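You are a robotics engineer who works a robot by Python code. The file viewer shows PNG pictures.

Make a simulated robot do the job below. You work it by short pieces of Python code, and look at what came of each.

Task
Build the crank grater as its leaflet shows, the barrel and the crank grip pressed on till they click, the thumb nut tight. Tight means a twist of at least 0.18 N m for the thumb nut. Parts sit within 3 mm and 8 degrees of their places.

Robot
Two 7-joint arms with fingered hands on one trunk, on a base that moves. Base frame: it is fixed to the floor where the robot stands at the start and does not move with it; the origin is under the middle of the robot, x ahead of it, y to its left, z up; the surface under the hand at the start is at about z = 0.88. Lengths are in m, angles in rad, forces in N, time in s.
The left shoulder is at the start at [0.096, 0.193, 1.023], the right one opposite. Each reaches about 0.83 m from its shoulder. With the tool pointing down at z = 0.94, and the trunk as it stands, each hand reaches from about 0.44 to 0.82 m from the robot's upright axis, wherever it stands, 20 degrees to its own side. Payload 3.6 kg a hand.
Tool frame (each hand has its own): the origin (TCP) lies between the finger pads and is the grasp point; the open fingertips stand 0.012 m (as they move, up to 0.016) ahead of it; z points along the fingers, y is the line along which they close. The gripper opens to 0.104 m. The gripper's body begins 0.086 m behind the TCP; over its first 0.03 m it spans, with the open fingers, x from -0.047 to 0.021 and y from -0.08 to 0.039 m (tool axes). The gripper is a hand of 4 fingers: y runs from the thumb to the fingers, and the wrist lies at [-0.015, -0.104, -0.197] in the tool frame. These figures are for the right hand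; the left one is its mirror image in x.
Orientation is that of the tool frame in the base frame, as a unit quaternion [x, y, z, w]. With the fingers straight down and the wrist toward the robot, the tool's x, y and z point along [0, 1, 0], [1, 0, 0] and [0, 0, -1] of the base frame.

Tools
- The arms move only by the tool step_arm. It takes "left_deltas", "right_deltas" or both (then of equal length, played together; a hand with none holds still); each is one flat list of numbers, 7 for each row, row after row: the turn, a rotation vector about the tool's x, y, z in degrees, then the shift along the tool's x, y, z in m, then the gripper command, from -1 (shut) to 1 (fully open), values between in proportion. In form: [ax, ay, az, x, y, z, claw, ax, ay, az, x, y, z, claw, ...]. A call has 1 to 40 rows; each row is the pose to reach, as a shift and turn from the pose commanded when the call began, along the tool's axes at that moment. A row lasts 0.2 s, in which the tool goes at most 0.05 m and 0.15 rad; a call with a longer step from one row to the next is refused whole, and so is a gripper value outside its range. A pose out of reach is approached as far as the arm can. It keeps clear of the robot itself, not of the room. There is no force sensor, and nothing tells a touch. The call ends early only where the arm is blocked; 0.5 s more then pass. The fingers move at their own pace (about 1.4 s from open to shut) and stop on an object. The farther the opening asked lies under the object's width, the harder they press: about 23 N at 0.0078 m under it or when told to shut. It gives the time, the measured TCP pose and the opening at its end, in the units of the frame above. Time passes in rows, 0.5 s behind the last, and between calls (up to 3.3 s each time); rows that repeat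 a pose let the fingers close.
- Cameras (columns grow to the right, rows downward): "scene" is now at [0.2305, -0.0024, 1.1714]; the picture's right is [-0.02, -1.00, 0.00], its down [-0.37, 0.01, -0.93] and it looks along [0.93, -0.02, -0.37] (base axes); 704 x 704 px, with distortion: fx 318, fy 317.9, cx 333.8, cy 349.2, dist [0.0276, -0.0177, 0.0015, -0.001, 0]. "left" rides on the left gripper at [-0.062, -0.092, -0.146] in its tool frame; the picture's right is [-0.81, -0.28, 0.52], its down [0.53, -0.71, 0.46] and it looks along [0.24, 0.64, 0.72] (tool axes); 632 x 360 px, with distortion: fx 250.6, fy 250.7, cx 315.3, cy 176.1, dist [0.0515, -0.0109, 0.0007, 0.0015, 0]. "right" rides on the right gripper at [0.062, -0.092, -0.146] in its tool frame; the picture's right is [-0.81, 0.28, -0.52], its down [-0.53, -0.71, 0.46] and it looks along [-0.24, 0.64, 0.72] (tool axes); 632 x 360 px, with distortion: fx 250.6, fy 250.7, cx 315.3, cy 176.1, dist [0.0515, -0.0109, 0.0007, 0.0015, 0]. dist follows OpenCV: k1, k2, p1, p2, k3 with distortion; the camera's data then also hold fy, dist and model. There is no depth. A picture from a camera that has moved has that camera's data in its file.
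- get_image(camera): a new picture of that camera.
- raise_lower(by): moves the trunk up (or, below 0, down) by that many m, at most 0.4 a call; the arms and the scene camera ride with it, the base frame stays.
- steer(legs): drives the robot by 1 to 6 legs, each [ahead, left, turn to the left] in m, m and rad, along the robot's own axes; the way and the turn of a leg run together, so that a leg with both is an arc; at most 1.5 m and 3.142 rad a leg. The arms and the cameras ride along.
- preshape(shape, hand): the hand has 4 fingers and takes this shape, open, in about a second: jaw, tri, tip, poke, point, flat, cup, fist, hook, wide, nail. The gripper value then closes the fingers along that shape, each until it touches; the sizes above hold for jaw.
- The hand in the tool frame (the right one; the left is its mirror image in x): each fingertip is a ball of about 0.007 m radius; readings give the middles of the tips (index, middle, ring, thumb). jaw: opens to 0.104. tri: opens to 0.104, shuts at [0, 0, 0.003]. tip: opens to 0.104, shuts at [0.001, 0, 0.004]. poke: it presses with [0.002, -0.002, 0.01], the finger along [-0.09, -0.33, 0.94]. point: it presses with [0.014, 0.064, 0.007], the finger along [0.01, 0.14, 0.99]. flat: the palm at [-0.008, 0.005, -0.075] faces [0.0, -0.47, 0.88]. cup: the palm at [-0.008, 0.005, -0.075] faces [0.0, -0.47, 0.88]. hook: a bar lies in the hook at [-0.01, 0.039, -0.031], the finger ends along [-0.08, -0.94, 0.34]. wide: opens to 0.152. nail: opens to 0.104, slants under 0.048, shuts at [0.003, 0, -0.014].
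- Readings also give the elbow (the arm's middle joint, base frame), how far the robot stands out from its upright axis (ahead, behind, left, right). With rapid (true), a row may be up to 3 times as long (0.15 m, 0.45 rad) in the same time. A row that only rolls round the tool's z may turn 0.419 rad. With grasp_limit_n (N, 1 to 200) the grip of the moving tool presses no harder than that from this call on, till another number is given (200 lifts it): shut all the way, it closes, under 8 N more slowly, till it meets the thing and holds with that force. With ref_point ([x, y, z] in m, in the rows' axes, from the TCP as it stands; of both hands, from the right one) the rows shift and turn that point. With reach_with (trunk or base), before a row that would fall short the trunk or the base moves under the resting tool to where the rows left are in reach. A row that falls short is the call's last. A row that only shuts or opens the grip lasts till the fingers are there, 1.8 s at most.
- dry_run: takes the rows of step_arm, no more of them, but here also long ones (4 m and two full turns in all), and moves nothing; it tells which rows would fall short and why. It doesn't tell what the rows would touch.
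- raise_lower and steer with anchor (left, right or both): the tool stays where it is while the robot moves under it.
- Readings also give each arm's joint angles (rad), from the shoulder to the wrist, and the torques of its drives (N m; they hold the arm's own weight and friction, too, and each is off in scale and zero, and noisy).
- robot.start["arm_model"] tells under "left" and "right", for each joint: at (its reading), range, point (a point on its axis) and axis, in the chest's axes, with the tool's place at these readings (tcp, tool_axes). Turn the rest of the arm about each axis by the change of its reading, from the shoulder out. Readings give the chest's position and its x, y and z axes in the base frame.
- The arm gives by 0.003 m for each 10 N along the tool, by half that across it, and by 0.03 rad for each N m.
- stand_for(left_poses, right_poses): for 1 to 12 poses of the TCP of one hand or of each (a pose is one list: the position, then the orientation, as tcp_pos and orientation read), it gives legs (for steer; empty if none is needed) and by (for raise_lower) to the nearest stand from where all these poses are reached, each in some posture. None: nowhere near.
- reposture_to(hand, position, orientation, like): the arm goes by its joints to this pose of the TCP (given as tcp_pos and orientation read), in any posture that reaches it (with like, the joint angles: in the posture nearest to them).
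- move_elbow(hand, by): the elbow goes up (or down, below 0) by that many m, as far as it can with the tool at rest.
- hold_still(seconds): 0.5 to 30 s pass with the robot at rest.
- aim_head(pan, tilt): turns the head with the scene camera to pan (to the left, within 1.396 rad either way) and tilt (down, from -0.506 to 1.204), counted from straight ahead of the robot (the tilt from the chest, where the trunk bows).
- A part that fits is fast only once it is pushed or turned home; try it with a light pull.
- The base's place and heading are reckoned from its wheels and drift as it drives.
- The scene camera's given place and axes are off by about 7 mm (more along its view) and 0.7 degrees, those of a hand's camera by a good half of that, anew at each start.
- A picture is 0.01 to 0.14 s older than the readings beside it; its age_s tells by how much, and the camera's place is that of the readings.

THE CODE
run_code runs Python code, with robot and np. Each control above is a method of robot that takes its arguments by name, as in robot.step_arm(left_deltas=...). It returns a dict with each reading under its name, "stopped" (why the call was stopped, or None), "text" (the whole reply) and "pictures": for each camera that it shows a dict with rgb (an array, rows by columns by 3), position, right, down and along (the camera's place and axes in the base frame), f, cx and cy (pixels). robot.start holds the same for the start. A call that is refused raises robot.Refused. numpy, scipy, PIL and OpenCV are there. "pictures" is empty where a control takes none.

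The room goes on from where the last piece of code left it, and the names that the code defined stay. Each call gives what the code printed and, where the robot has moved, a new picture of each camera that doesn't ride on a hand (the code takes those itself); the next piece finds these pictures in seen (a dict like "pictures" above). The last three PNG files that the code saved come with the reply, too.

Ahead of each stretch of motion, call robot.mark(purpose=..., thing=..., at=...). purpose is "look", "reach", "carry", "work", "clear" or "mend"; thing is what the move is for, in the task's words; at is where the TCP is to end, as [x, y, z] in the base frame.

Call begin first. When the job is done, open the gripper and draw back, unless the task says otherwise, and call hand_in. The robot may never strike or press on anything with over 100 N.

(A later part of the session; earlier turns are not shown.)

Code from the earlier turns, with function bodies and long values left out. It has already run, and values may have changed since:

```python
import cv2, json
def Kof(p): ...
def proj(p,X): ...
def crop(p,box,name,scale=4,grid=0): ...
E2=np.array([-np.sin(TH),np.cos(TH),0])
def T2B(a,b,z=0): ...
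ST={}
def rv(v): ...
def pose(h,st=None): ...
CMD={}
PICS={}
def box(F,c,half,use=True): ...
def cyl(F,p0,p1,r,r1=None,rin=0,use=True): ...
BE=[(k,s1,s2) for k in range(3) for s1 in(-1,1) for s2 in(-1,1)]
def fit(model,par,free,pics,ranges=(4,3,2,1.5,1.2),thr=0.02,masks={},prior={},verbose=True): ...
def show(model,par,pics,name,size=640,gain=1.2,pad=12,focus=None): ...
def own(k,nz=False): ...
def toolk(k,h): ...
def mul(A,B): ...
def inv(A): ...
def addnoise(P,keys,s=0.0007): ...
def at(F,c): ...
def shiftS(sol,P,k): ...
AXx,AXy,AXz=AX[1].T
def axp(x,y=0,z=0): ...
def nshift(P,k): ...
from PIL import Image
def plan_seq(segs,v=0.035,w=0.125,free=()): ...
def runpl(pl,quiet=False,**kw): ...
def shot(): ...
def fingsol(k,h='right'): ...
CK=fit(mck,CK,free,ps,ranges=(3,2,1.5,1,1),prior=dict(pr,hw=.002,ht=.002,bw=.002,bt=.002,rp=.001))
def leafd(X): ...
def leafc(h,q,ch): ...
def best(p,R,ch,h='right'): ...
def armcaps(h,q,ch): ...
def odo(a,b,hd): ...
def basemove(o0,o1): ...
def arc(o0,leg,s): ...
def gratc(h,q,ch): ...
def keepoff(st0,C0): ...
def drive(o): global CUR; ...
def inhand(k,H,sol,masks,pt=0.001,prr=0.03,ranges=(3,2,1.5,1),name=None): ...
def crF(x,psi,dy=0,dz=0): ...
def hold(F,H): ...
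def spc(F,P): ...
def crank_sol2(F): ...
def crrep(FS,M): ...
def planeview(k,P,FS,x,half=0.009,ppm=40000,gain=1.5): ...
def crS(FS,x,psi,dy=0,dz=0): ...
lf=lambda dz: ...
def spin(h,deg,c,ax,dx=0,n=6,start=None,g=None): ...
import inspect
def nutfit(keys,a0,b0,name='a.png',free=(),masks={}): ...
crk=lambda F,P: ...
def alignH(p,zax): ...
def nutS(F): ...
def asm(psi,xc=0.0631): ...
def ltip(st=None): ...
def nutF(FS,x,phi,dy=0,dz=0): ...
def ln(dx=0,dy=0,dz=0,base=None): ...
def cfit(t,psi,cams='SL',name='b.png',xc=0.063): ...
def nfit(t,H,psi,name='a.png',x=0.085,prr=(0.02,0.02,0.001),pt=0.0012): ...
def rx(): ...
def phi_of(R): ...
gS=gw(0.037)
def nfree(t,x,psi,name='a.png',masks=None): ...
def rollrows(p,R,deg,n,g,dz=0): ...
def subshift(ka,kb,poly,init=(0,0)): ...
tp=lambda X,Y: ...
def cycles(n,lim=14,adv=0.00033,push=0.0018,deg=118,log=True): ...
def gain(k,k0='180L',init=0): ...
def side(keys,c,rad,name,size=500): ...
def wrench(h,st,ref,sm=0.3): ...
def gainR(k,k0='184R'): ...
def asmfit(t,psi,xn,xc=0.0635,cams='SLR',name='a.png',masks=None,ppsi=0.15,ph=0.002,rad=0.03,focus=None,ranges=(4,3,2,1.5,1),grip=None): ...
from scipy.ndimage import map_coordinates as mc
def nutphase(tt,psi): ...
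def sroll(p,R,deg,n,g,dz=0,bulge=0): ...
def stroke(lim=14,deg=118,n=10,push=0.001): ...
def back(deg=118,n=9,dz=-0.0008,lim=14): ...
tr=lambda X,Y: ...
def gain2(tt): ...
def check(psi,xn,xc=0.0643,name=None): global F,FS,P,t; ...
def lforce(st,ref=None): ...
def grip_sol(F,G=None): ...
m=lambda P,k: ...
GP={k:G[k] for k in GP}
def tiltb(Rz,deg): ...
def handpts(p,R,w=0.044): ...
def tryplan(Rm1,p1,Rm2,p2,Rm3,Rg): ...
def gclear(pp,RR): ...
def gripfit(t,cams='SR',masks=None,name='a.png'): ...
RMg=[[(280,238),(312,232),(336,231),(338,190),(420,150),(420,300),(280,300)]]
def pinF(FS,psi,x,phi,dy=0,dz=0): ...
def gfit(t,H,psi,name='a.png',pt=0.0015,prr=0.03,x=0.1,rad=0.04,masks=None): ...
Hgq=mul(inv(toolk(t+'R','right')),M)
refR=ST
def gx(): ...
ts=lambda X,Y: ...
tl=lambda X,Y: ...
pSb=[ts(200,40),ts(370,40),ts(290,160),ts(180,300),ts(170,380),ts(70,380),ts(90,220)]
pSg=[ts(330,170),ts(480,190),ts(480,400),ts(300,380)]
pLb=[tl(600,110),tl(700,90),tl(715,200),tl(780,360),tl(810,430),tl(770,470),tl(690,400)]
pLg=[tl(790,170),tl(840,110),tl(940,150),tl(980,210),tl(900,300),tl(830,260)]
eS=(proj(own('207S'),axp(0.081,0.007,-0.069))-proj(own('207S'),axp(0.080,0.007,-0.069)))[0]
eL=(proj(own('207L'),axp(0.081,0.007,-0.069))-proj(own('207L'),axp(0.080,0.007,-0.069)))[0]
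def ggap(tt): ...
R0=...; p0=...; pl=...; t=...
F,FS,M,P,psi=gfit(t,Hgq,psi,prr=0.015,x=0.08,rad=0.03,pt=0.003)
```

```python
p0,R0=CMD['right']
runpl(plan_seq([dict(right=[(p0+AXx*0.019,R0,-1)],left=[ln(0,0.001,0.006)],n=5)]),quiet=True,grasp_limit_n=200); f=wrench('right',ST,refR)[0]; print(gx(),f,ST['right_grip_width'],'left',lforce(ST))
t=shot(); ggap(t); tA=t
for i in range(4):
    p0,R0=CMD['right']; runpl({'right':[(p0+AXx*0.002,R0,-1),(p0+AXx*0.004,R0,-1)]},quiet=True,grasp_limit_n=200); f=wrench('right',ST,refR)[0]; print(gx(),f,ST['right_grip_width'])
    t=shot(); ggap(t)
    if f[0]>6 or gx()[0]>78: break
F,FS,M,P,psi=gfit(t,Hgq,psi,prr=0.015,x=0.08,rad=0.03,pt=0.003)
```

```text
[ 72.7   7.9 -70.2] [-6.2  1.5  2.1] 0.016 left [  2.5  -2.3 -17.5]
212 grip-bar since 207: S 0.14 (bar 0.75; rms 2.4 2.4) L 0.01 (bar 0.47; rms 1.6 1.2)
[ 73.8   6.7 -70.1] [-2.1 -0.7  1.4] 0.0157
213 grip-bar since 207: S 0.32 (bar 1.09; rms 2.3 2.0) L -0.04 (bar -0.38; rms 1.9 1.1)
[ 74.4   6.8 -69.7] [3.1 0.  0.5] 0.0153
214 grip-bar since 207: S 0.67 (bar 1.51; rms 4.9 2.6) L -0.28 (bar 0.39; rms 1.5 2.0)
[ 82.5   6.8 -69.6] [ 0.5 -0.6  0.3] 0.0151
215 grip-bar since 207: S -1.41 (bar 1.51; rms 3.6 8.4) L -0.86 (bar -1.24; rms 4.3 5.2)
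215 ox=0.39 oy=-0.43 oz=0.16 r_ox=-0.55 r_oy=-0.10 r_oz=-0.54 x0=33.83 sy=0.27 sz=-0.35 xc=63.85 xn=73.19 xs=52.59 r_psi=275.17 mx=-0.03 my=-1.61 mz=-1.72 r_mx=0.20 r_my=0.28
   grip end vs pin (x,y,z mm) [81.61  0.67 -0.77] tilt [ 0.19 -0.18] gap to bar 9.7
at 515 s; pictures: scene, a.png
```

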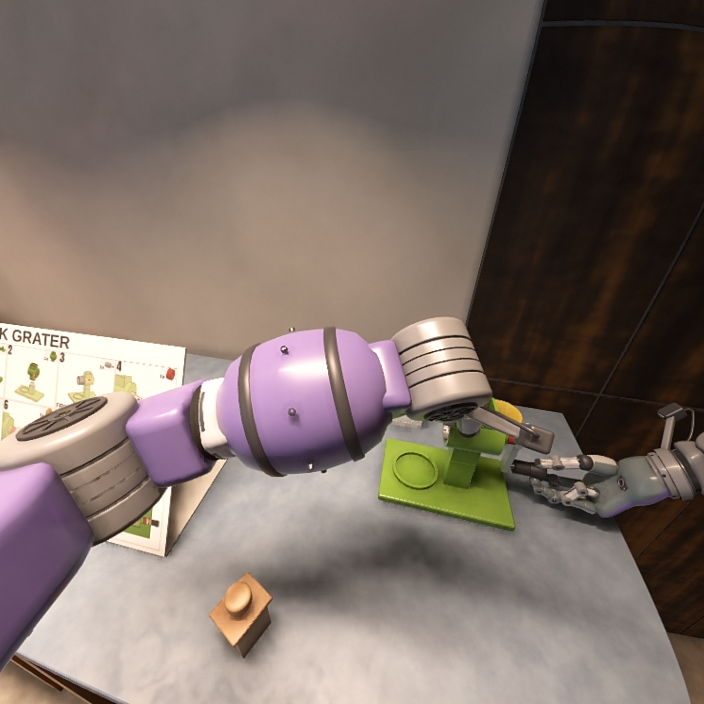

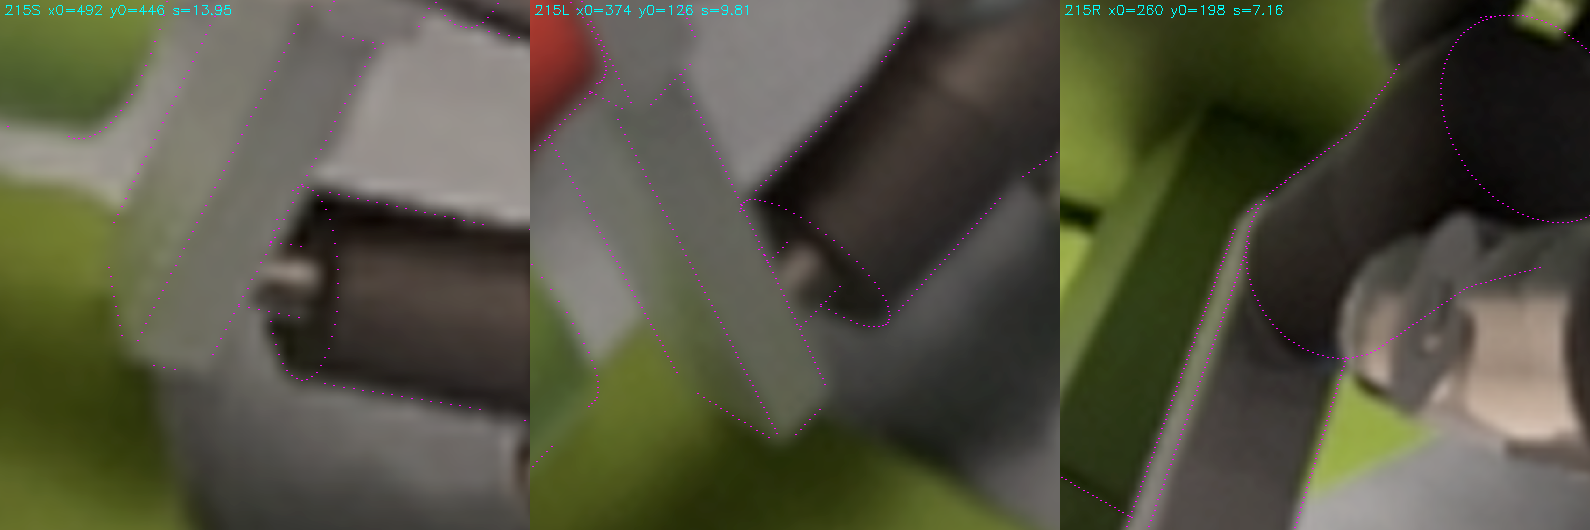

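```python
def gapfit(tags,gaps,free=(),name=None,cams='SLR',verbose=True):
    P={k:GP[k] for k in free}; pr={k:0.002 for k in free}; keys=[]
    C0=crS(FS,0.063,275); C0=at(C0,[CK['Lp'],0,CK['bt']])
    for tt,g in zip(tags,gaps):
        P['g'+tt]=g; pr['g'+tt]=0.004
        for a in 'xyz': P['c'+a+tt]=0.; pr['c'+a+tt]=0.004; P['r_c'+a+tt]=0.; pr['r_c'+a+tt]=0.02
        keys+=[tt+c for c in cams]
    P,fr,p2=addnoise(P,keys,0.003); pr.update(p2)
    occ={k:fingsol(k,'right') for k in keys}
    def m(P,k):
        tt=k[:-1]; C=(C0[0]+np.array([P['c'+a+tt] for a in 'xyz']),C0[1]@rv([P['r_c'+a+tt] for a in 'xyz'])); G=dict(GP); G.update({n:P[n] for n in free})
        L=CK['Le']-CK['Lp']
        return shiftS([box(C,[(L-0.045)/2,0,-CK['bt']/2],[(L+0.045)/2,CK['bw'],CK['bt']/2],use=True if False else BE),cyl(C,[0,0,0],[0,0,0.02],CK['rp'],use=[4,5])]+grip_sol(at(C,[0,0,P['g'+tt]]),G)+occ[k],P,k)
    ps={k:own(k) for k in keys}
    P=fit(m,P,list(P),ps,ranges=(4,3,2,1.5,1,1),masks={k:RMg2 for k in keys if k[-1]=='R'},prior=pr,thr=0.012,verbose=False)
    if verbose: print({n:round(P[n]*1000,2) for n in P if n[0]=='g' or n in free})
    if name: show(m,P,ps,name,focus=(C0[0]+AXx*0.012,0.03),size=530)
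    return P
RMg2=[[(296,252),(297,236),(308,228),(322,226),(336,231),(338,190),(420,150),(420,300),(300,300)],[(300,180),(345,180),(345,215),(330,204),(310,208),(300,208)]]
```

```text
at 515 s; pictures: none, as the robot has not moved
```

```python
src=inspect.getsource(gapfit).replace("use=True if False else BE","use=[i for i in range(12) if BE[i][0]==0]+[i for i in range(12) if BE[i][0]!=0 and ((BE[i][0]==1 and BE[i][2]>0) or (BE[i][0]==2 and BE[i][1]>0))]"); exec(src)
Pq=gapfit(['203','204','215'],[0.0329,0.0228,0.0097],free=('r0','r1','r2','r3','z1','z2','H'),name='a.png')
for n in ('r0','r1','r2','r3','z1','z2','H'): GP[n]=Pq[n]
for tt in ['205','206','207','208','209','210','211','212','213','214']:
    a=gapfit([tt],[0.001],verbose=False)['g'+tt]; b=gapfit([tt],[0.003],verbose=False,name='b.png' if tt=='213' else None)['g'+tt]; print(tt,'gap %.2f %.2f'%(a*1000,b*1000))
```

```text
{'r0': np.float64(10.78), 'r1': np.float64(10.04), 'r2': np.float64(12.96), 'r3': np.float64(12.38), 'z1': np.float64(20.67), 'z2': np.float64(38.67), 'H': np.float64(43.58), 'g203': np.float64(32.63), 'g204': np.float64(21.96), 'g215': np.float64(8.98)}
205 gap 2.42 2.47
206 gap 0.34 1.94
207 gap 1.82 1.86
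208 gap -0.44 -0.27
209 gap 1.36 1.44
210 gap -0.71 -0.03
211 gap -0.69 -0.19
212 gap 0.13 2.04
213 gap 1.59 1.64
214 gap 0.24 1.90
at 515 s; pictures: a.png, b.png
```

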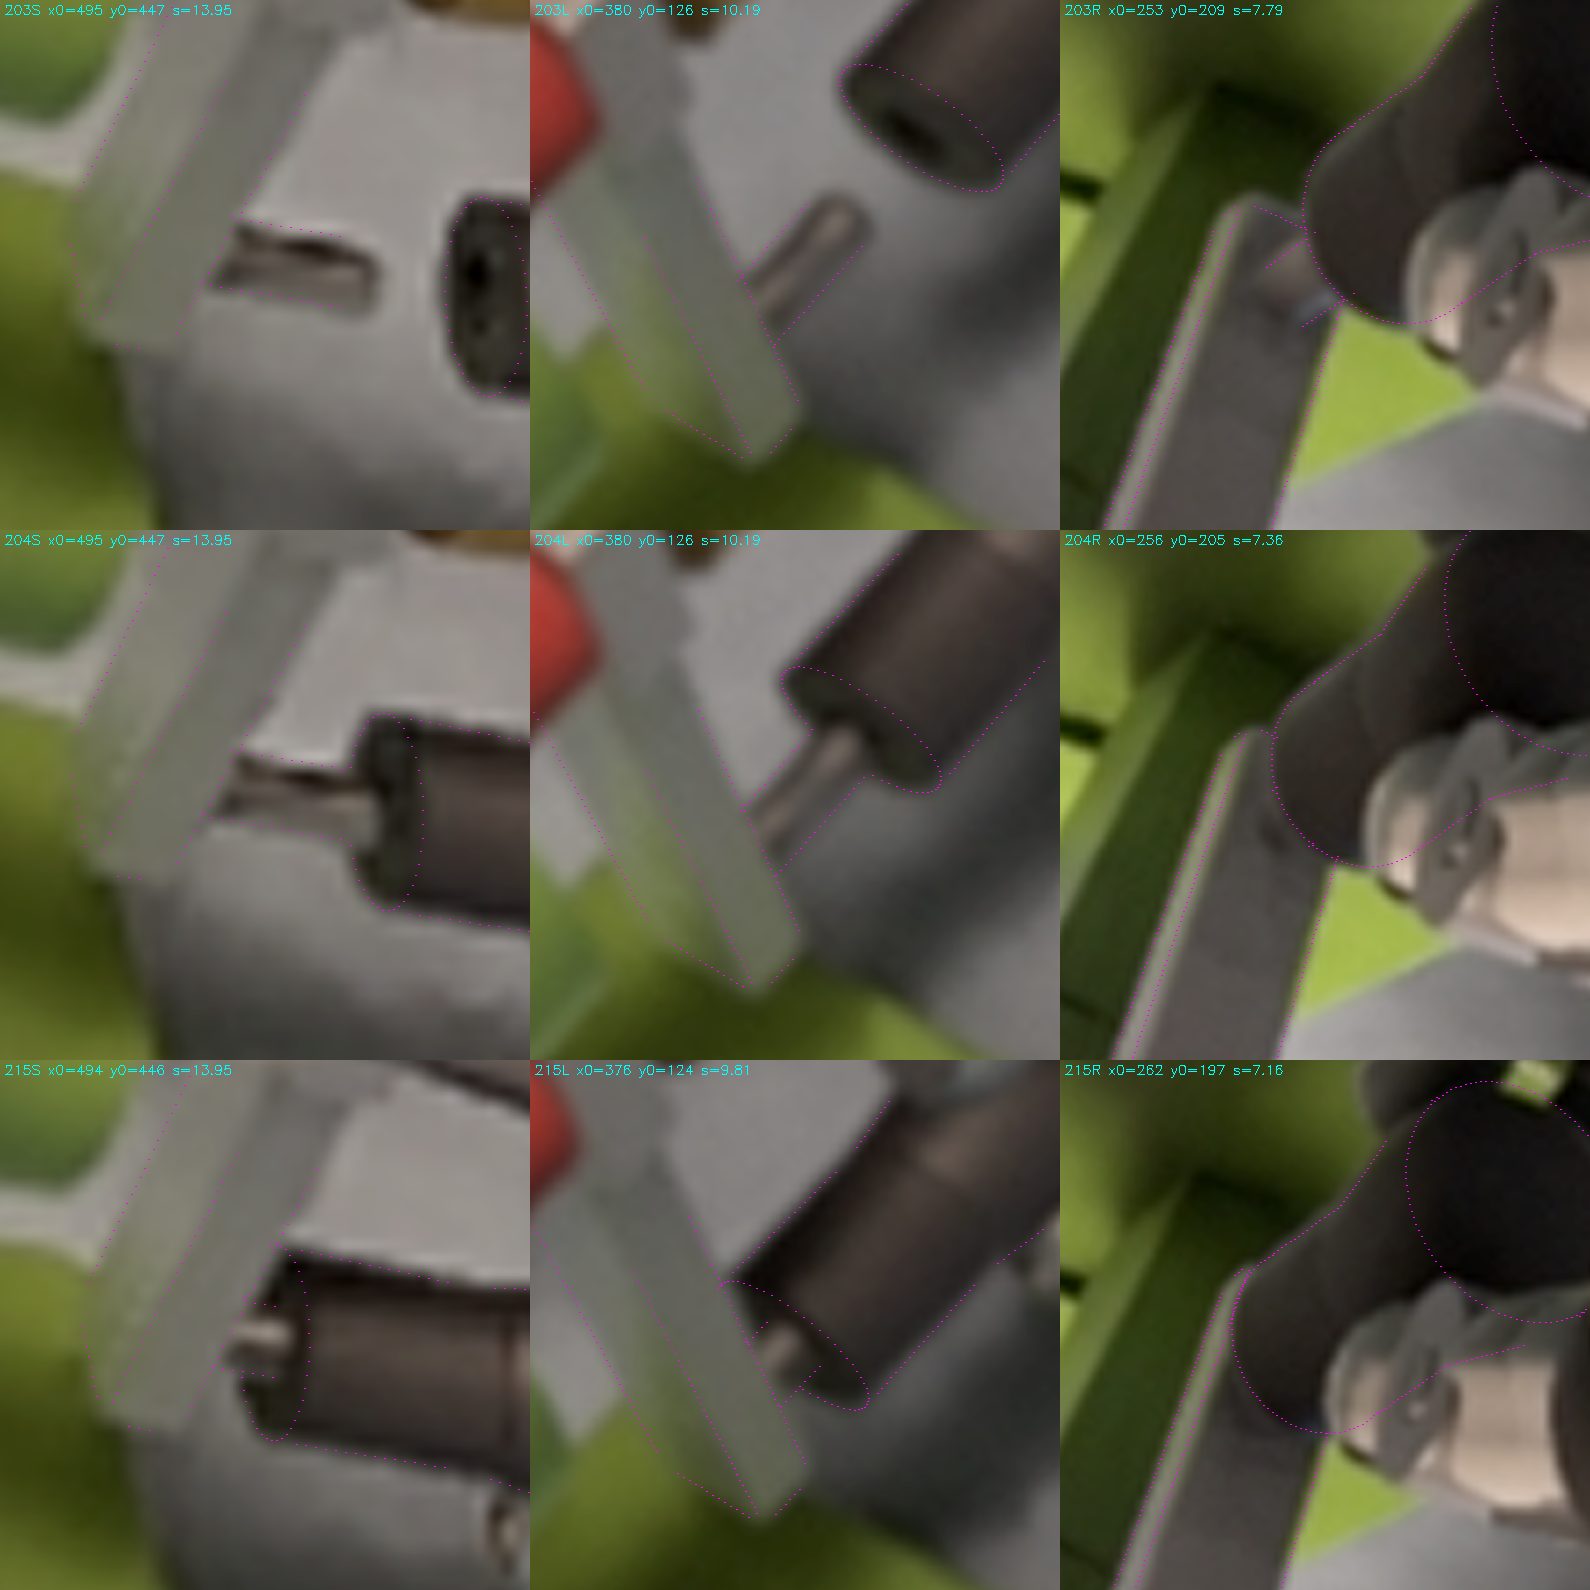

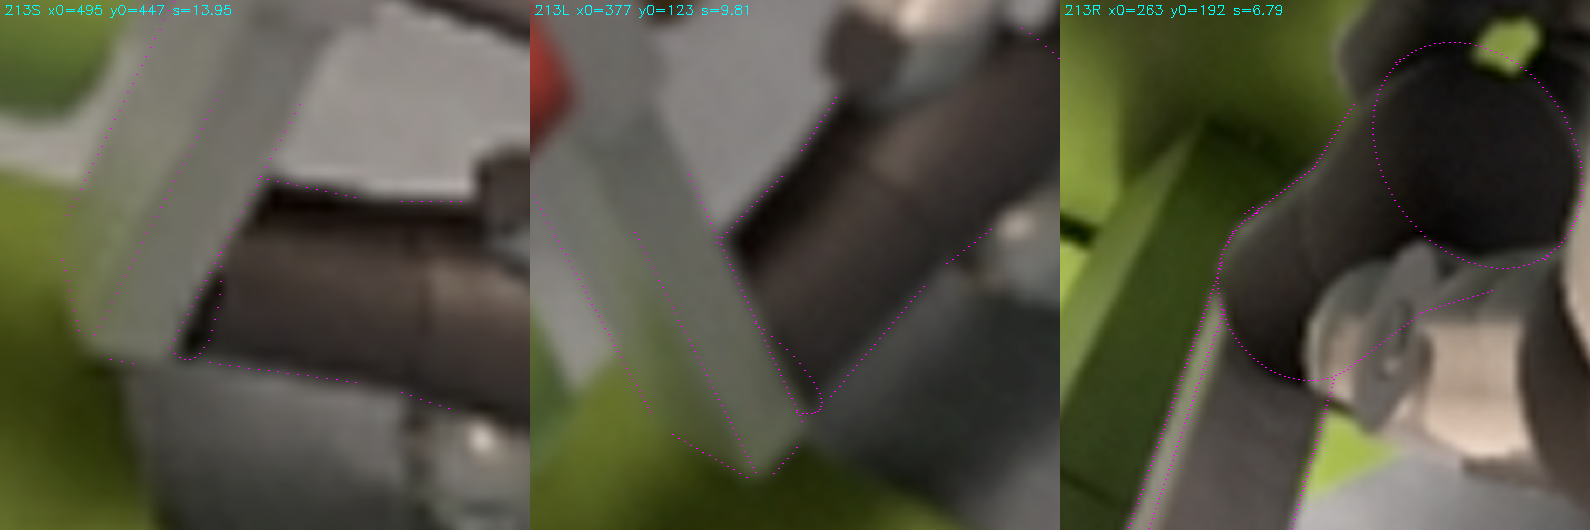

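```python
robot.mark(purpose='mend',thing='crank grip',at=[float(x) for x in pose('right')[0]+AXx*0.013])
p0,R0=CMD['right']
runpl(plan_seq([dict(right=[(p0+AXx*0.0135,R0,-1)],n=3)]),quiet=True,grasp_limit_n=200); print(gx(),wrench('right',ST,refR)[0])
Hgq=mul(inv(toolk('215R','right')),M)
t=shot(); F,FS,M,P,psi=gfit(t,Hgq,psi,prr=0.015,x=0.092,rad=0.03)
```

```text
[ 95.    7.8 -69. ] [ 0.1  0.5 -0.7]
216 ox=-0.02 oy=-0.73 oz=-0.26 r_ox=-0.60 r_oy=-0.08 r_oz=-0.56 x0=33.73 sy=0.32 sz=-0.25 xc=63.98 xn=73.32 xs=52.63 r_psi=275.85 mx=0.38 my=0.46 mz=0.56 r_mx=0.09 r_my=-0.72
   grip end vs pin (x,y,z mm) [94.35  0.44 -0.25] tilt [ 1.04 -0.27] gap to bar 22.3
at 516 s; pictures: scene, a.png
```

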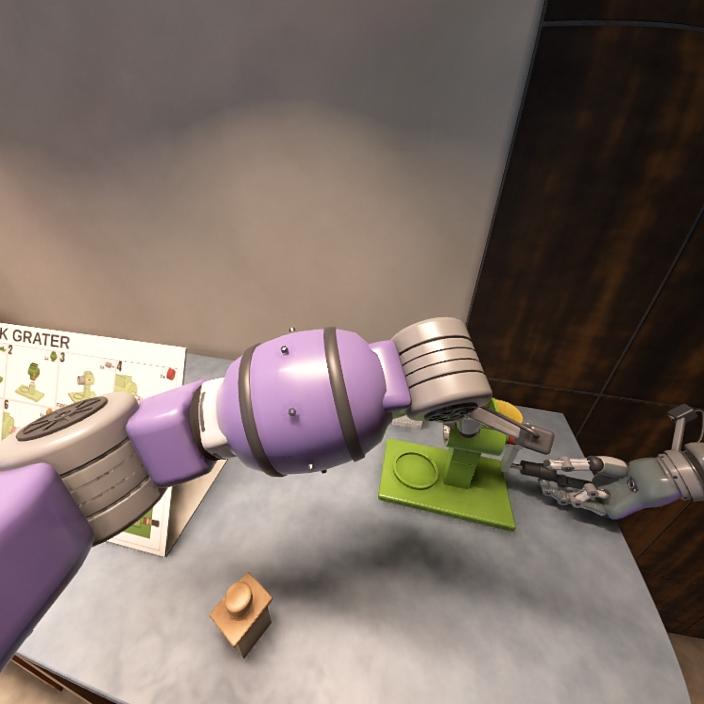

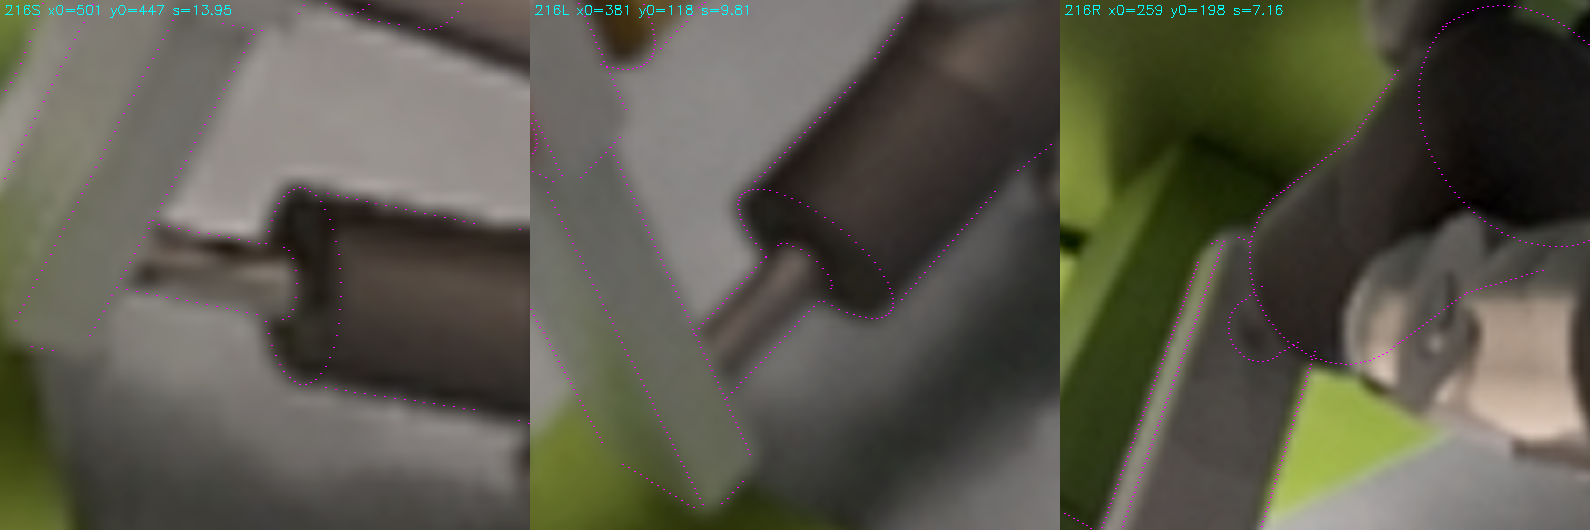

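```python
robot.mark(purpose='work',thing='crank grip',at=[float(x) for x in pose('right')[0]-AXx*0.021])
Hgq=mul(inv(toolk(t+'R','right')),M); refR=ST
def seam(tt,guess):
    # axial place of the grip's waist seam against the bar, from the left camera (mm, relative to picture 213)
    X=axp(0.075,0.007,-0.069); b,r1=subshift('213L',tt+'L',pLb); best_=None
    pg2=[tl(850,150),tl(880,125),tl(950,200),tl(935,235)]
    for g0 in (guess-1,guess,guess+1):
        g,r2=subshift('213L',tt+'L',pg2,init=b+eL*g0)
        if best_ is None or r2<best_[1]: best_=(g,r2)
    return (best_[0]-b)@eL/(eL@eL),b@eL/(eL@eL),best_[1]
print([ (k,np.round(seam(k,g),2)) for k,g in (('206',0),('207',0),('209',0),('212',0),('214',0),('215',7.3))])
p0,R0=CMD['right']; p0=p0-AXy*0.0003
runpl(plan_seq([dict(right=[(p0-AXx*0.0145,R0,-1)],n=4)]),quiet=True,grasp_limit_n=200); LOG=[]; g=6.0; cx=0
for i in range(12):
    f=wrench('right',ST,refR)[0]; t=shot(); s_=seam(t,g); LOG.append((t,cx,gx()[0],f[0],s_[0])); print(t,'cmd',-cx,'x',gx(),'F',f,'seam %.2f bar %.2f rms %.1f'%s_); g=max(s_[0]-0.7,0)
    if f[0]<-7: break
    p0,R0=CMD['right']; runpl({'right':[(p0-AXx*0.001,R0,-1)]},quiet=True,grasp_limit_n=200); cx+=1
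```

```text
[('206', array([0.08, 1.21, 0.87])), ('207', array([-0.  ,  0.13,  0.73])), ('209', array([-1.33, -1.16,  1.1 ])), ('212', array([0.07, 0.21, 1.07])), ('214', array([0.03, 0.52, 1.41])), ('215', array([7.51, 0.14, 1.11]))]
217 cmd 0 x [ 81.9   6.9 -70.8] F [-0.5 -1.6  2.5] seam 5.18 bar 0.81 rms 1.1
218 cmd -1 x [ 80.9   7.8 -70.7] F [-1.3 -0.2  2.1] seam 4.68 bar 0.50 rms 1.2
219 cmd -2 x [ 80.3   6.2 -69.9] F [-0.6 -1.4  2.8] seam 4.08 bar 0.41 rms 1.0
220 cmd -3 x [ 79.5   6.7 -68.6] F [-1.  -0.3  2.6] seam 2.90 bar -0.05 rms 1.4
221 cmd -4 x [ 76.2   5.8 -70.5] F [-0.4 -1.6  2.4] seam 1.53 bar -0.10 rms 1.5
222 cmd -5 x [ 76.3   5.7 -70.3] F [-1.   0.1  2.3] seam 0.84 bar 0.89 rms 1.9
223 cmd -6 x [ 75.8   5.9 -70.8] F [-1.5  0.   0.9] seam 1.34 bar 0.54 rms 1.9
224 cmd -7 x [ 76.7   7.2 -70.8] F [-2.9 -0.8  1.6] seam 0.67 bar 0.32 rms 1.2
225 cmd -8 x [ 74.9   6.2 -71.5] F [-3.5 -0.7  2.1] seam -0.19 bar 0.35 rms 1.2
226 cmd -9 x [ 74.6   6.1 -71.6] F [-4.9 -0.7  1.8] seam 0.27 bar 0.42 rms 1.1
227 cmd -10 x [ 73.7   7.3 -69.9] F [-5.5 -0.4  1.5] seam -0.62 bar 0.01 rms 1.8
228 cmd -11 x [ 73.5   7.1 -70. ] F [-6.5  1.3  1. ] seam -0.03 bar 0.17 rms 0.9
at 524 s; pictures: scene
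```

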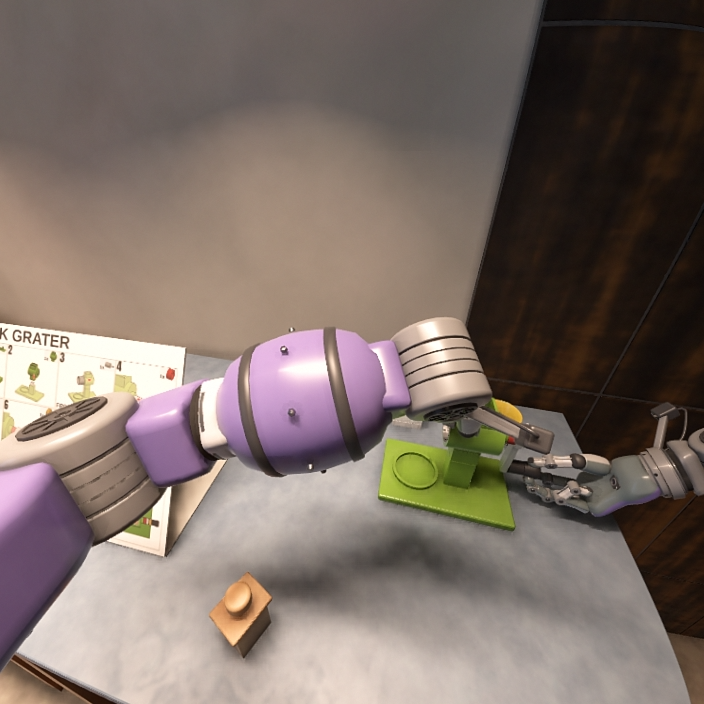

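```python
im=crop(own('228R'),(255,185,345,285),'a.png',scale=10,grid=5)
p=own('228R'); X=axp(0.07,0.007,-0.055); print([np.round((proj(p,X+d*0.001)-proj(p,X))[0],2) for d in (AXx,AXy,AXz)])
```

```text
[array([ 0.53, -0.35]), array([-1.08, -0.62]), array([-0.48,  1.16])]
at 524 s; pictures: a.png
```

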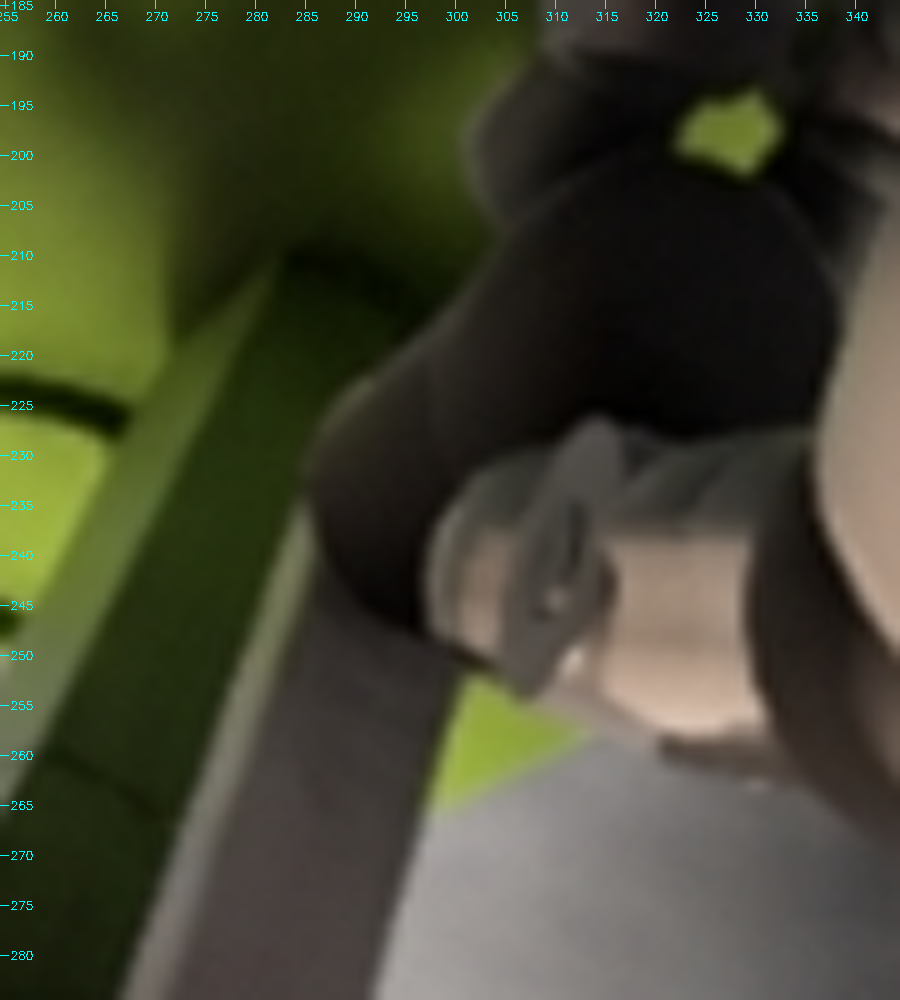

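```python
im=crop(own('228L'),(360,95,450,185),'a.png',scale=10,grid=5)
p=own('228L'); print([np.round((proj(p,X+d*0.001)-proj(p,X))[0],2) for d in (AXx,AXy,AXz)])
```

```text
[array([ 0.62, -0.66]), array([-0.66, -0.33]), array([-0.31, -0.53])]
at 524 s; pictures: a.png
```

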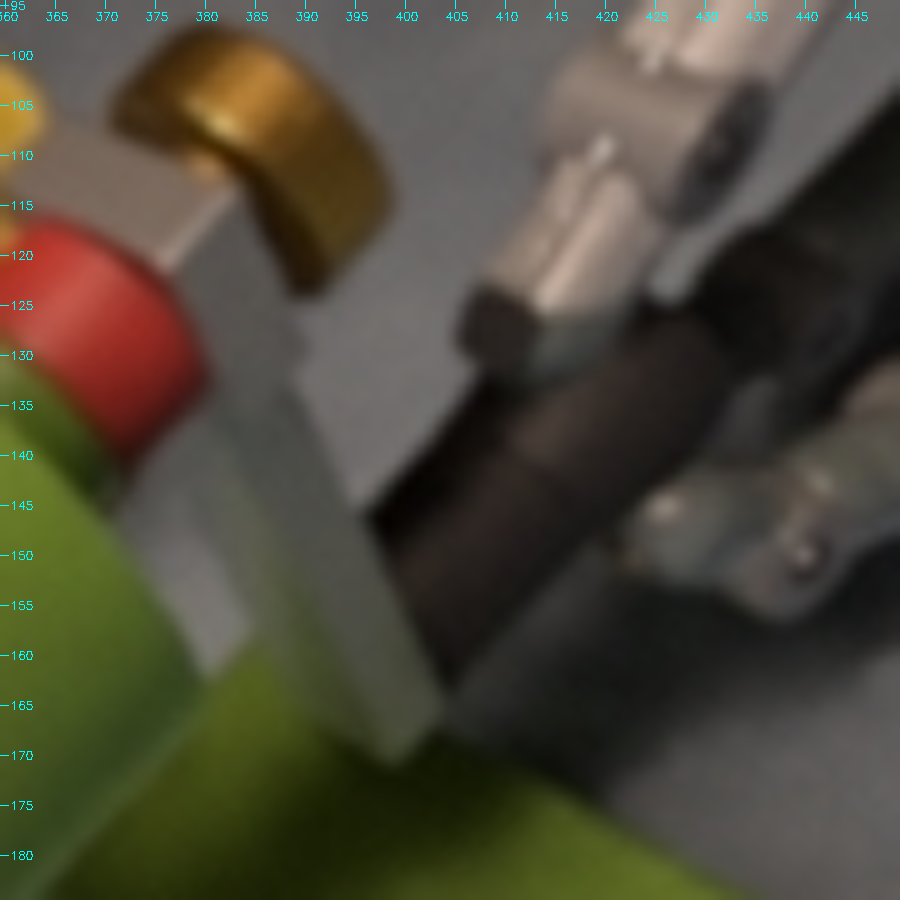

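```python
pTh=[(403,126),(412,112),(422,112),(424,122),(418,130),(408,133)]; pFi=[(422,148),(427,141),(440,141),(445,150),(438,157),(428,154)]; pBe=[(392,160),(399,160),(402,165),(403,170),(398,174),(391,169)]; pHub=[(362,112),(380,112),(384,122),(379,136),(371,141),(363,128)]; pNut=[(370,104),(378,96),(388,98),(400,114),(392,124),(384,110)]
def track(tt,ref,g0):
    ea=np.array([0.62,-0.66]); out=[]
    for poly,i0 in ((pTh,g0*1.15),(pFi,g0),(pBe,0),(pNut,0)):
        d,r=subshift(ref+'L',tt+'L',poly,init=ea*i0); out.append(d)
    ax=[d@ea/(ea@ea) for d in out]; print(tt,'thumb %.2f finger %.2f barend %.2f nut %.2f'%tuple(ax),'| finger-bar %.2f  thumb/1.15-bar %.2f'%(ax[1]-ax[2],ax[0]/1.15-ax[2]),end=' ')
for (tt,cx,x,f,s_) in LOG: track(tt,'228',max(s_,0)); print('F',f,'cmd',-cx)
for tt,f in (('212',-6.2),('213',-2.1),('214',3.1),('215',0.5)): track(tt,'228',7.5 if tt=='215' else 0); print('F',f)
```

```text
217 thumb 7.21 finger 5.96 barend 0.26 nut 0.49 | finger-bar 5.71  thumb/1.15-bar 6.01 F -0.5 cmd 0
218 thumb 6.13 finger 5.21 barend 0.54 nut 0.40 | finger-bar 4.67  thumb/1.15-bar 4.79 F -1.3 cmd -1
219 thumb 5.43 finger 4.63 barend 0.68 nut 0.68 | finger-bar 3.95  thumb/1.15-bar 4.04 F -0.6 cmd -2
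220 thumb 3.70 finger 3.14 barend 0.53 nut -0.05 | finger-bar 2.61  thumb/1.15-bar 2.69 F -1.0 cmd -3
221 thumb 2.07 finger 1.64 barend 0.50 nut -0.08 | finger-bar 1.15  thumb/1.15-bar 1.30 F -0.4 cmd -4
222 thumb 2.80 finger 2.32 barend 0.40 nut 0.60 | finger-bar 1.92  thumb/1.15-bar 2.03 F -1.0 cmd -5
223 thumb 2.07 finger 1.73 barend 0.47 nut 0.50 | finger-bar 1.26  thumb/1.15-bar 1.33 F -1.5 cmd -6
224 thumb 1.50 finger 1.07 barend 0.48 nut 0.40 | finger-bar 0.60  thumb/1.15-bar 0.83 F -2.9 cmd -7
225 thumb 0.68 finger 0.59 barend 0.25 nut 0.27 | finger-bar 0.34  thumb/1.15-bar 0.34 F -3.5 cmd -8
226 thumb 0.48 finger 0.40 barend 0.31 nut 0.44 | finger-bar 0.09  thumb/1.15-bar 0.11 F -4.9 cmd -9
227 thumb 0.15 finger 0.09 barend 0.09 nut 0.11 | finger-bar 0.00  thumb/1.15-bar 0.04 F -5.5 cmd -10
228 thumb 0.00 finger 0.00 barend 0.00 nut 0.00 | finger-bar 0.00  thumb/1.15-bar 0.00 F -6.5 cmd -11
212 thumb 0.40 finger -0.30 barend 0.21 nut 1.04 | finger-bar -0.51  thumb/1.15-bar 0.13 F -6.2
213 thumb 0.54 finger -0.03 barend 0.20 nut -0.13 | finger-bar -0.22  thumb/1.15-bar 0.27 F -2.1
214 thumb 1.66 finger 0.96 barend 0.43 nut 0.35 | finger-bar 0.53  thumb/1.15-bar 1.01 F 3.1
215 thumb 8.62 finger 7.40 barend 0.30 nut 0.02 | finger-bar 7.09  thumb/1.15-bar 7.19 F 0.5
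at 524 s; pictures: none, as the robot has not moved
```

```python
c=T2B(0.15,0.70,0.93); L=[]
for k in PICS:
    p=own(k); d=(c-p['position'])@p['along']
    if d>0.05:
        u=proj(p,c)[0]; Hh,Ww=p['rgb'].shape[:2]
        if 20<u[0]<Ww-20 and 20<u[1]<Hh-20: L.append((np.linalg.norm(proj(p,c+E2*0.01)[0]-u),k,np.round(u)))
L.sort(key=lambda a:-a[0]); print(L[:14])
crop(own('152S'),(420,490,560,650),'a.png',scale=7,grid=10)
crop(own('152S'),(370,380,480,545),'b.png',scale=7,grid=10)
```

```text
[(np.float64(176.46045416371405), '7L', array([267., 159.])), (np.float64(172.3226178547257), '6L', array([281., 164.])), (np.float64(100.67788346377431), '148L', array([347.,  95.])), (np.float64(95.95124221772257), '174L', array([333., 139.])), (np.float64(74.6460847134623), '147L', array([286., 284.])), (np.float64(69.19219616564968), '164L', array([275., 320.])), (np.float64(68.69030734672567), '165L', array([274., 324.])), (np.float64(68.69030734672567), '166L', array([274., 324.])), (np.float64(51.76187968075192), '142L', array([326., 214.])), (np.float64(51.72762788791123), '144L', array([326., 214.])), (np.float64(51.677359964611576), '145L', array([326., 214.])), (np.float64(51.605624810923615), '143L', array([326., 216.])), (np.float64(12.042061281944394), '10S', array([592., 641.])), (np.float64(12.025539914897733), '158S', array([473., 572.]))]
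at 524 s; pictures: a.png, b.png
```

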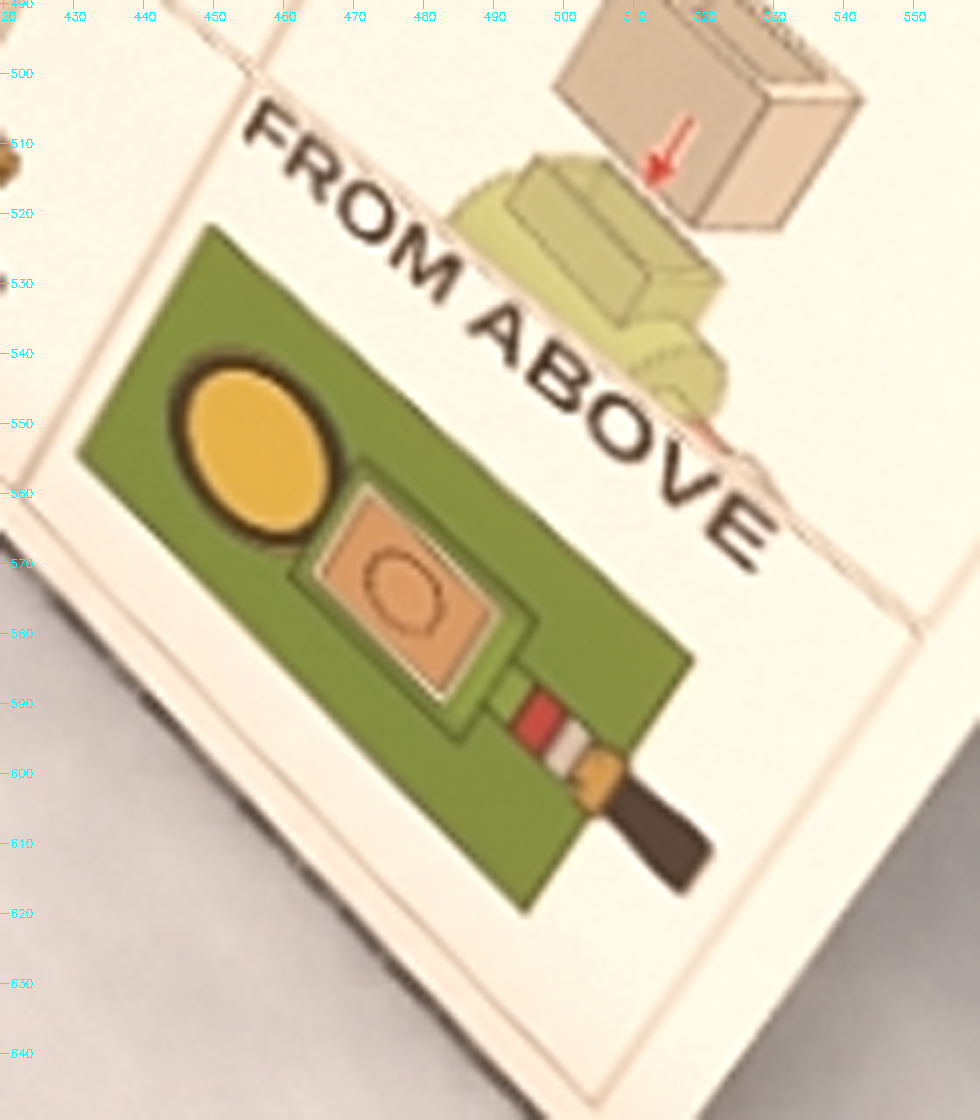

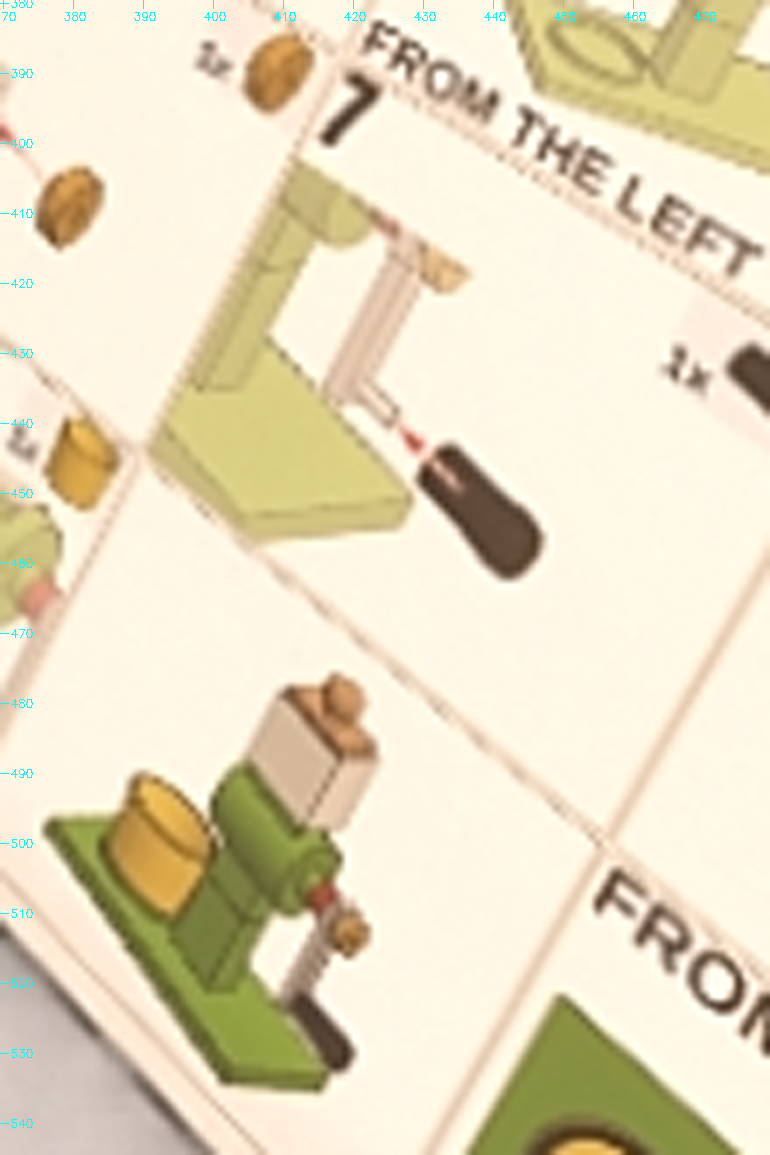

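```python
def undist(p,uv): return cv2.undistortPoints(np.array(uv,float).reshape(-1,1,2),Kof(p),np.array(p['dist'],float)).reshape(-1,2)
def redist(p,xy): return cv2.projectPoints(np.c_[xy,np.ones(len(xy))],np.zeros(3),np.zeros(3),Kof(p),np.array(p['dist'],float))[0][:,0]
def rect(k,cor,ppm=5):
    p=PICS[k]; W=0.06*1000; dst=np.array([[-124.5,W],[83.7,W],[83.7,-W],[-124.5,-W]]); src=undist(p,cor); g=p['rgb'].astype(float); gl=g.mean(2)
    for it in range(4):
        Hm=cv2.getPerspectiveTransform(dst.astype(np.float32),src.astype(np.float32))
        f=lambda XY:redist(p,cv2.perspectiveTransform(XY.reshape(-1,1,2).astype(float),Hm).reshape(-1,2))
        lines=[]
        for i in range(4):
            a,b=dst[i],dst[(i+1)%4]; n=np.array([-(b-a)[1],(b-a)[0]]); n/=np.linalg.norm(n); pts=[]
            for s in np.linspace(.06,.94,40):
                c=a+(b-a)*s
                if i==1 and abs(c[1])<22: continue
                o=np.linspace(-7,7,57); uv=f(c+o[:,None]*n); v=mc(gl,[uv[:,1],uv[:,0]],order=1); lo,hi=v[:8].mean(),v[-8:].mean(); th=(lo+hi)/2; j=np.nonzero(v>th)[0][0]
                pts.append(c+n*(o[j-1]+(th-v[j-1])/(v[j]-v[j-1])*(o[1]-o[0])))
            pts=undist(p,f(np.array(pts))); m_=pts.mean(0); d=np.linalg.svd(pts-m_)[2][0]; lines.append(np.cross(np.r_[m_,1],np.r_[m_+d,1]))
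        src=np.array([(lambda v:v[:2]/v[2])(np.cross(lines[i-1],lines[i])) for i in range(4)])
    Hm=cv2.getPerspectiveTransform(dst.astype(np.float32),src.astype(np.float32))
    xs=np.arange(-135,130,1/ppm); ys=np.arange(70,-70,-1/ppm); XY=np.stack(np.meshgrid(xs,ys),-1); uv=redist(p,cv2.perspectiveTransform(XY.reshape(-1,1,2),Hm).reshape(-1,2))
    return np.stack([mc(g[...,c],[uv[:,1],uv[:,0]],order=3) for c in range(3)],1).reshape(len(ys),len(xs),3),xs,ys
c152=[(449.5,521.5),(518.7,583.7),(494.5,620.3),(430.6,554.5)]; c167=[(385.5,487),(447,537),(428,568),(372,517)]
ims=[]
for k in ['152S','153S','155S','157S','158S','159S']:
    try: im,xs,ys=rect(k,c152); ims.append(im)
    except Exception as ex: print(k,ex)
A=np.mean(ims,0); Image.fromarray(np.clip(A,0,255).astype(np.uint8)).save('a.png'); print(len(ims))
import matplotlib; 
```

```text
6
Traceback (most recent call last):
  File "code294", line 27, in <module>
    import matplotlib;
    ^^^^^^^^^^^^^^^^^
ModuleNotFoundError: No module named 'matplotlib'
at 524 s; pictures: a.png
```

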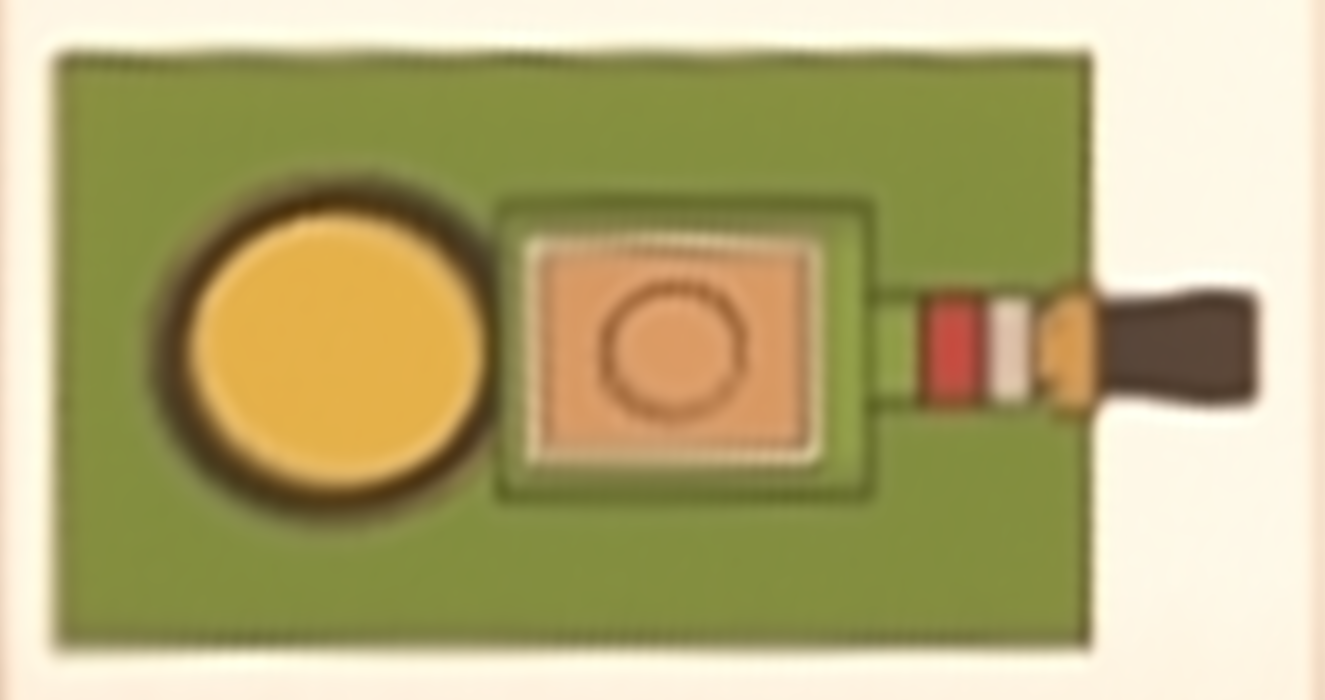

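```python
p0,R0=CMD['right']; Tk=toolk('228R','right'); Fq=mul(Tk,Hgq); endc=Fq[0]+AXx*0.044
print('grip end in tool',np.round(Tk[1].T@(endc-Tk[0])*1000,1),np.round(Hgq[0]*1000,1))
pf=p0+AXx*0.0045   # unloaded
pb=pf+AXx*0.029
pl={'right':[(pf,R0,-1),(pf,R0,gS),(pf+AXx*0.012,R0,gS),(pf+AXx*0.024,R0,gS),(pb,R0,gS),(pb,R0,-1)]}
runpl(pl,grasp_limit_n=200); refR=ST; print(ST['right_fingertips'])
t=shot(); tB=t; print(t)
F,FS,P=asmfit(t,275.5,0.073,xc=0.0635,grip=0.0735,masks={t+'R':RMg},rad=0.045,focus=axp(0.1,0.007,-0.06))
Tk=toolk(t+'R','right'); E_=pinF(FS,np.degrees(P['r_psi']),P['xg']+0.044,0)[0]; print('gap %.2f'%((P['xg']-P['xc']-CK['bt'])*1000),'end centre in tool',np.round(Tk[1].T@(E_+nshift(P,t+'R')-Tk[0])*1000,1),np.round(Tk[1].T@(E_-Tk[0])*1000,1))
```

```text
grip end in tool [ 0.9  2.4 -9. ] [-0.7  1.4 35. ]
left T [0.3025 0.2601 1.0403] cmd-meas mm [ -2.4   3.1 -10.1] 2.75deg w 0.0959 q [1.677, 0.016, -1.347, 1.695, 0.744, -1.351, 0.929] elb [0.085 0.579 1.162] leaf 0.194
right T [0.3653 0.0904 0.947 ] cmd-meas mm [-0.8  0.3 -1.2] 0.58deg w 0.0003 q [1.621, 1.379, -1.833, 1.25, -0.363, 1.068, -1.979] elb [ 0.095 -0.12   1.203] leaf 0.749
[[0.0091, 0.0022, 0.0039], [-0.0095, 0.0012, 0.0019], [-0.0244, -0.0067, -0.0627], [-0.0003, -0.0023, 0.0006]]
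229
229 ox=0.11 oy=-0.24 oz=0.12 r_ox=-0.44 r_oy=-0.12 r_oz=-0.36 x0=34.40 sy=0.31 sz=-0.48 xc=63.28 xn=72.74 xs=51.62 r_psi=275.23 xg=72.61 | nut-crank gap 0.75
gap 1.31 end centre in tool [-1.7  0.5 20.5] [-1.5  1.  20.3]
at 528 s; pictures: scene, a.png
```

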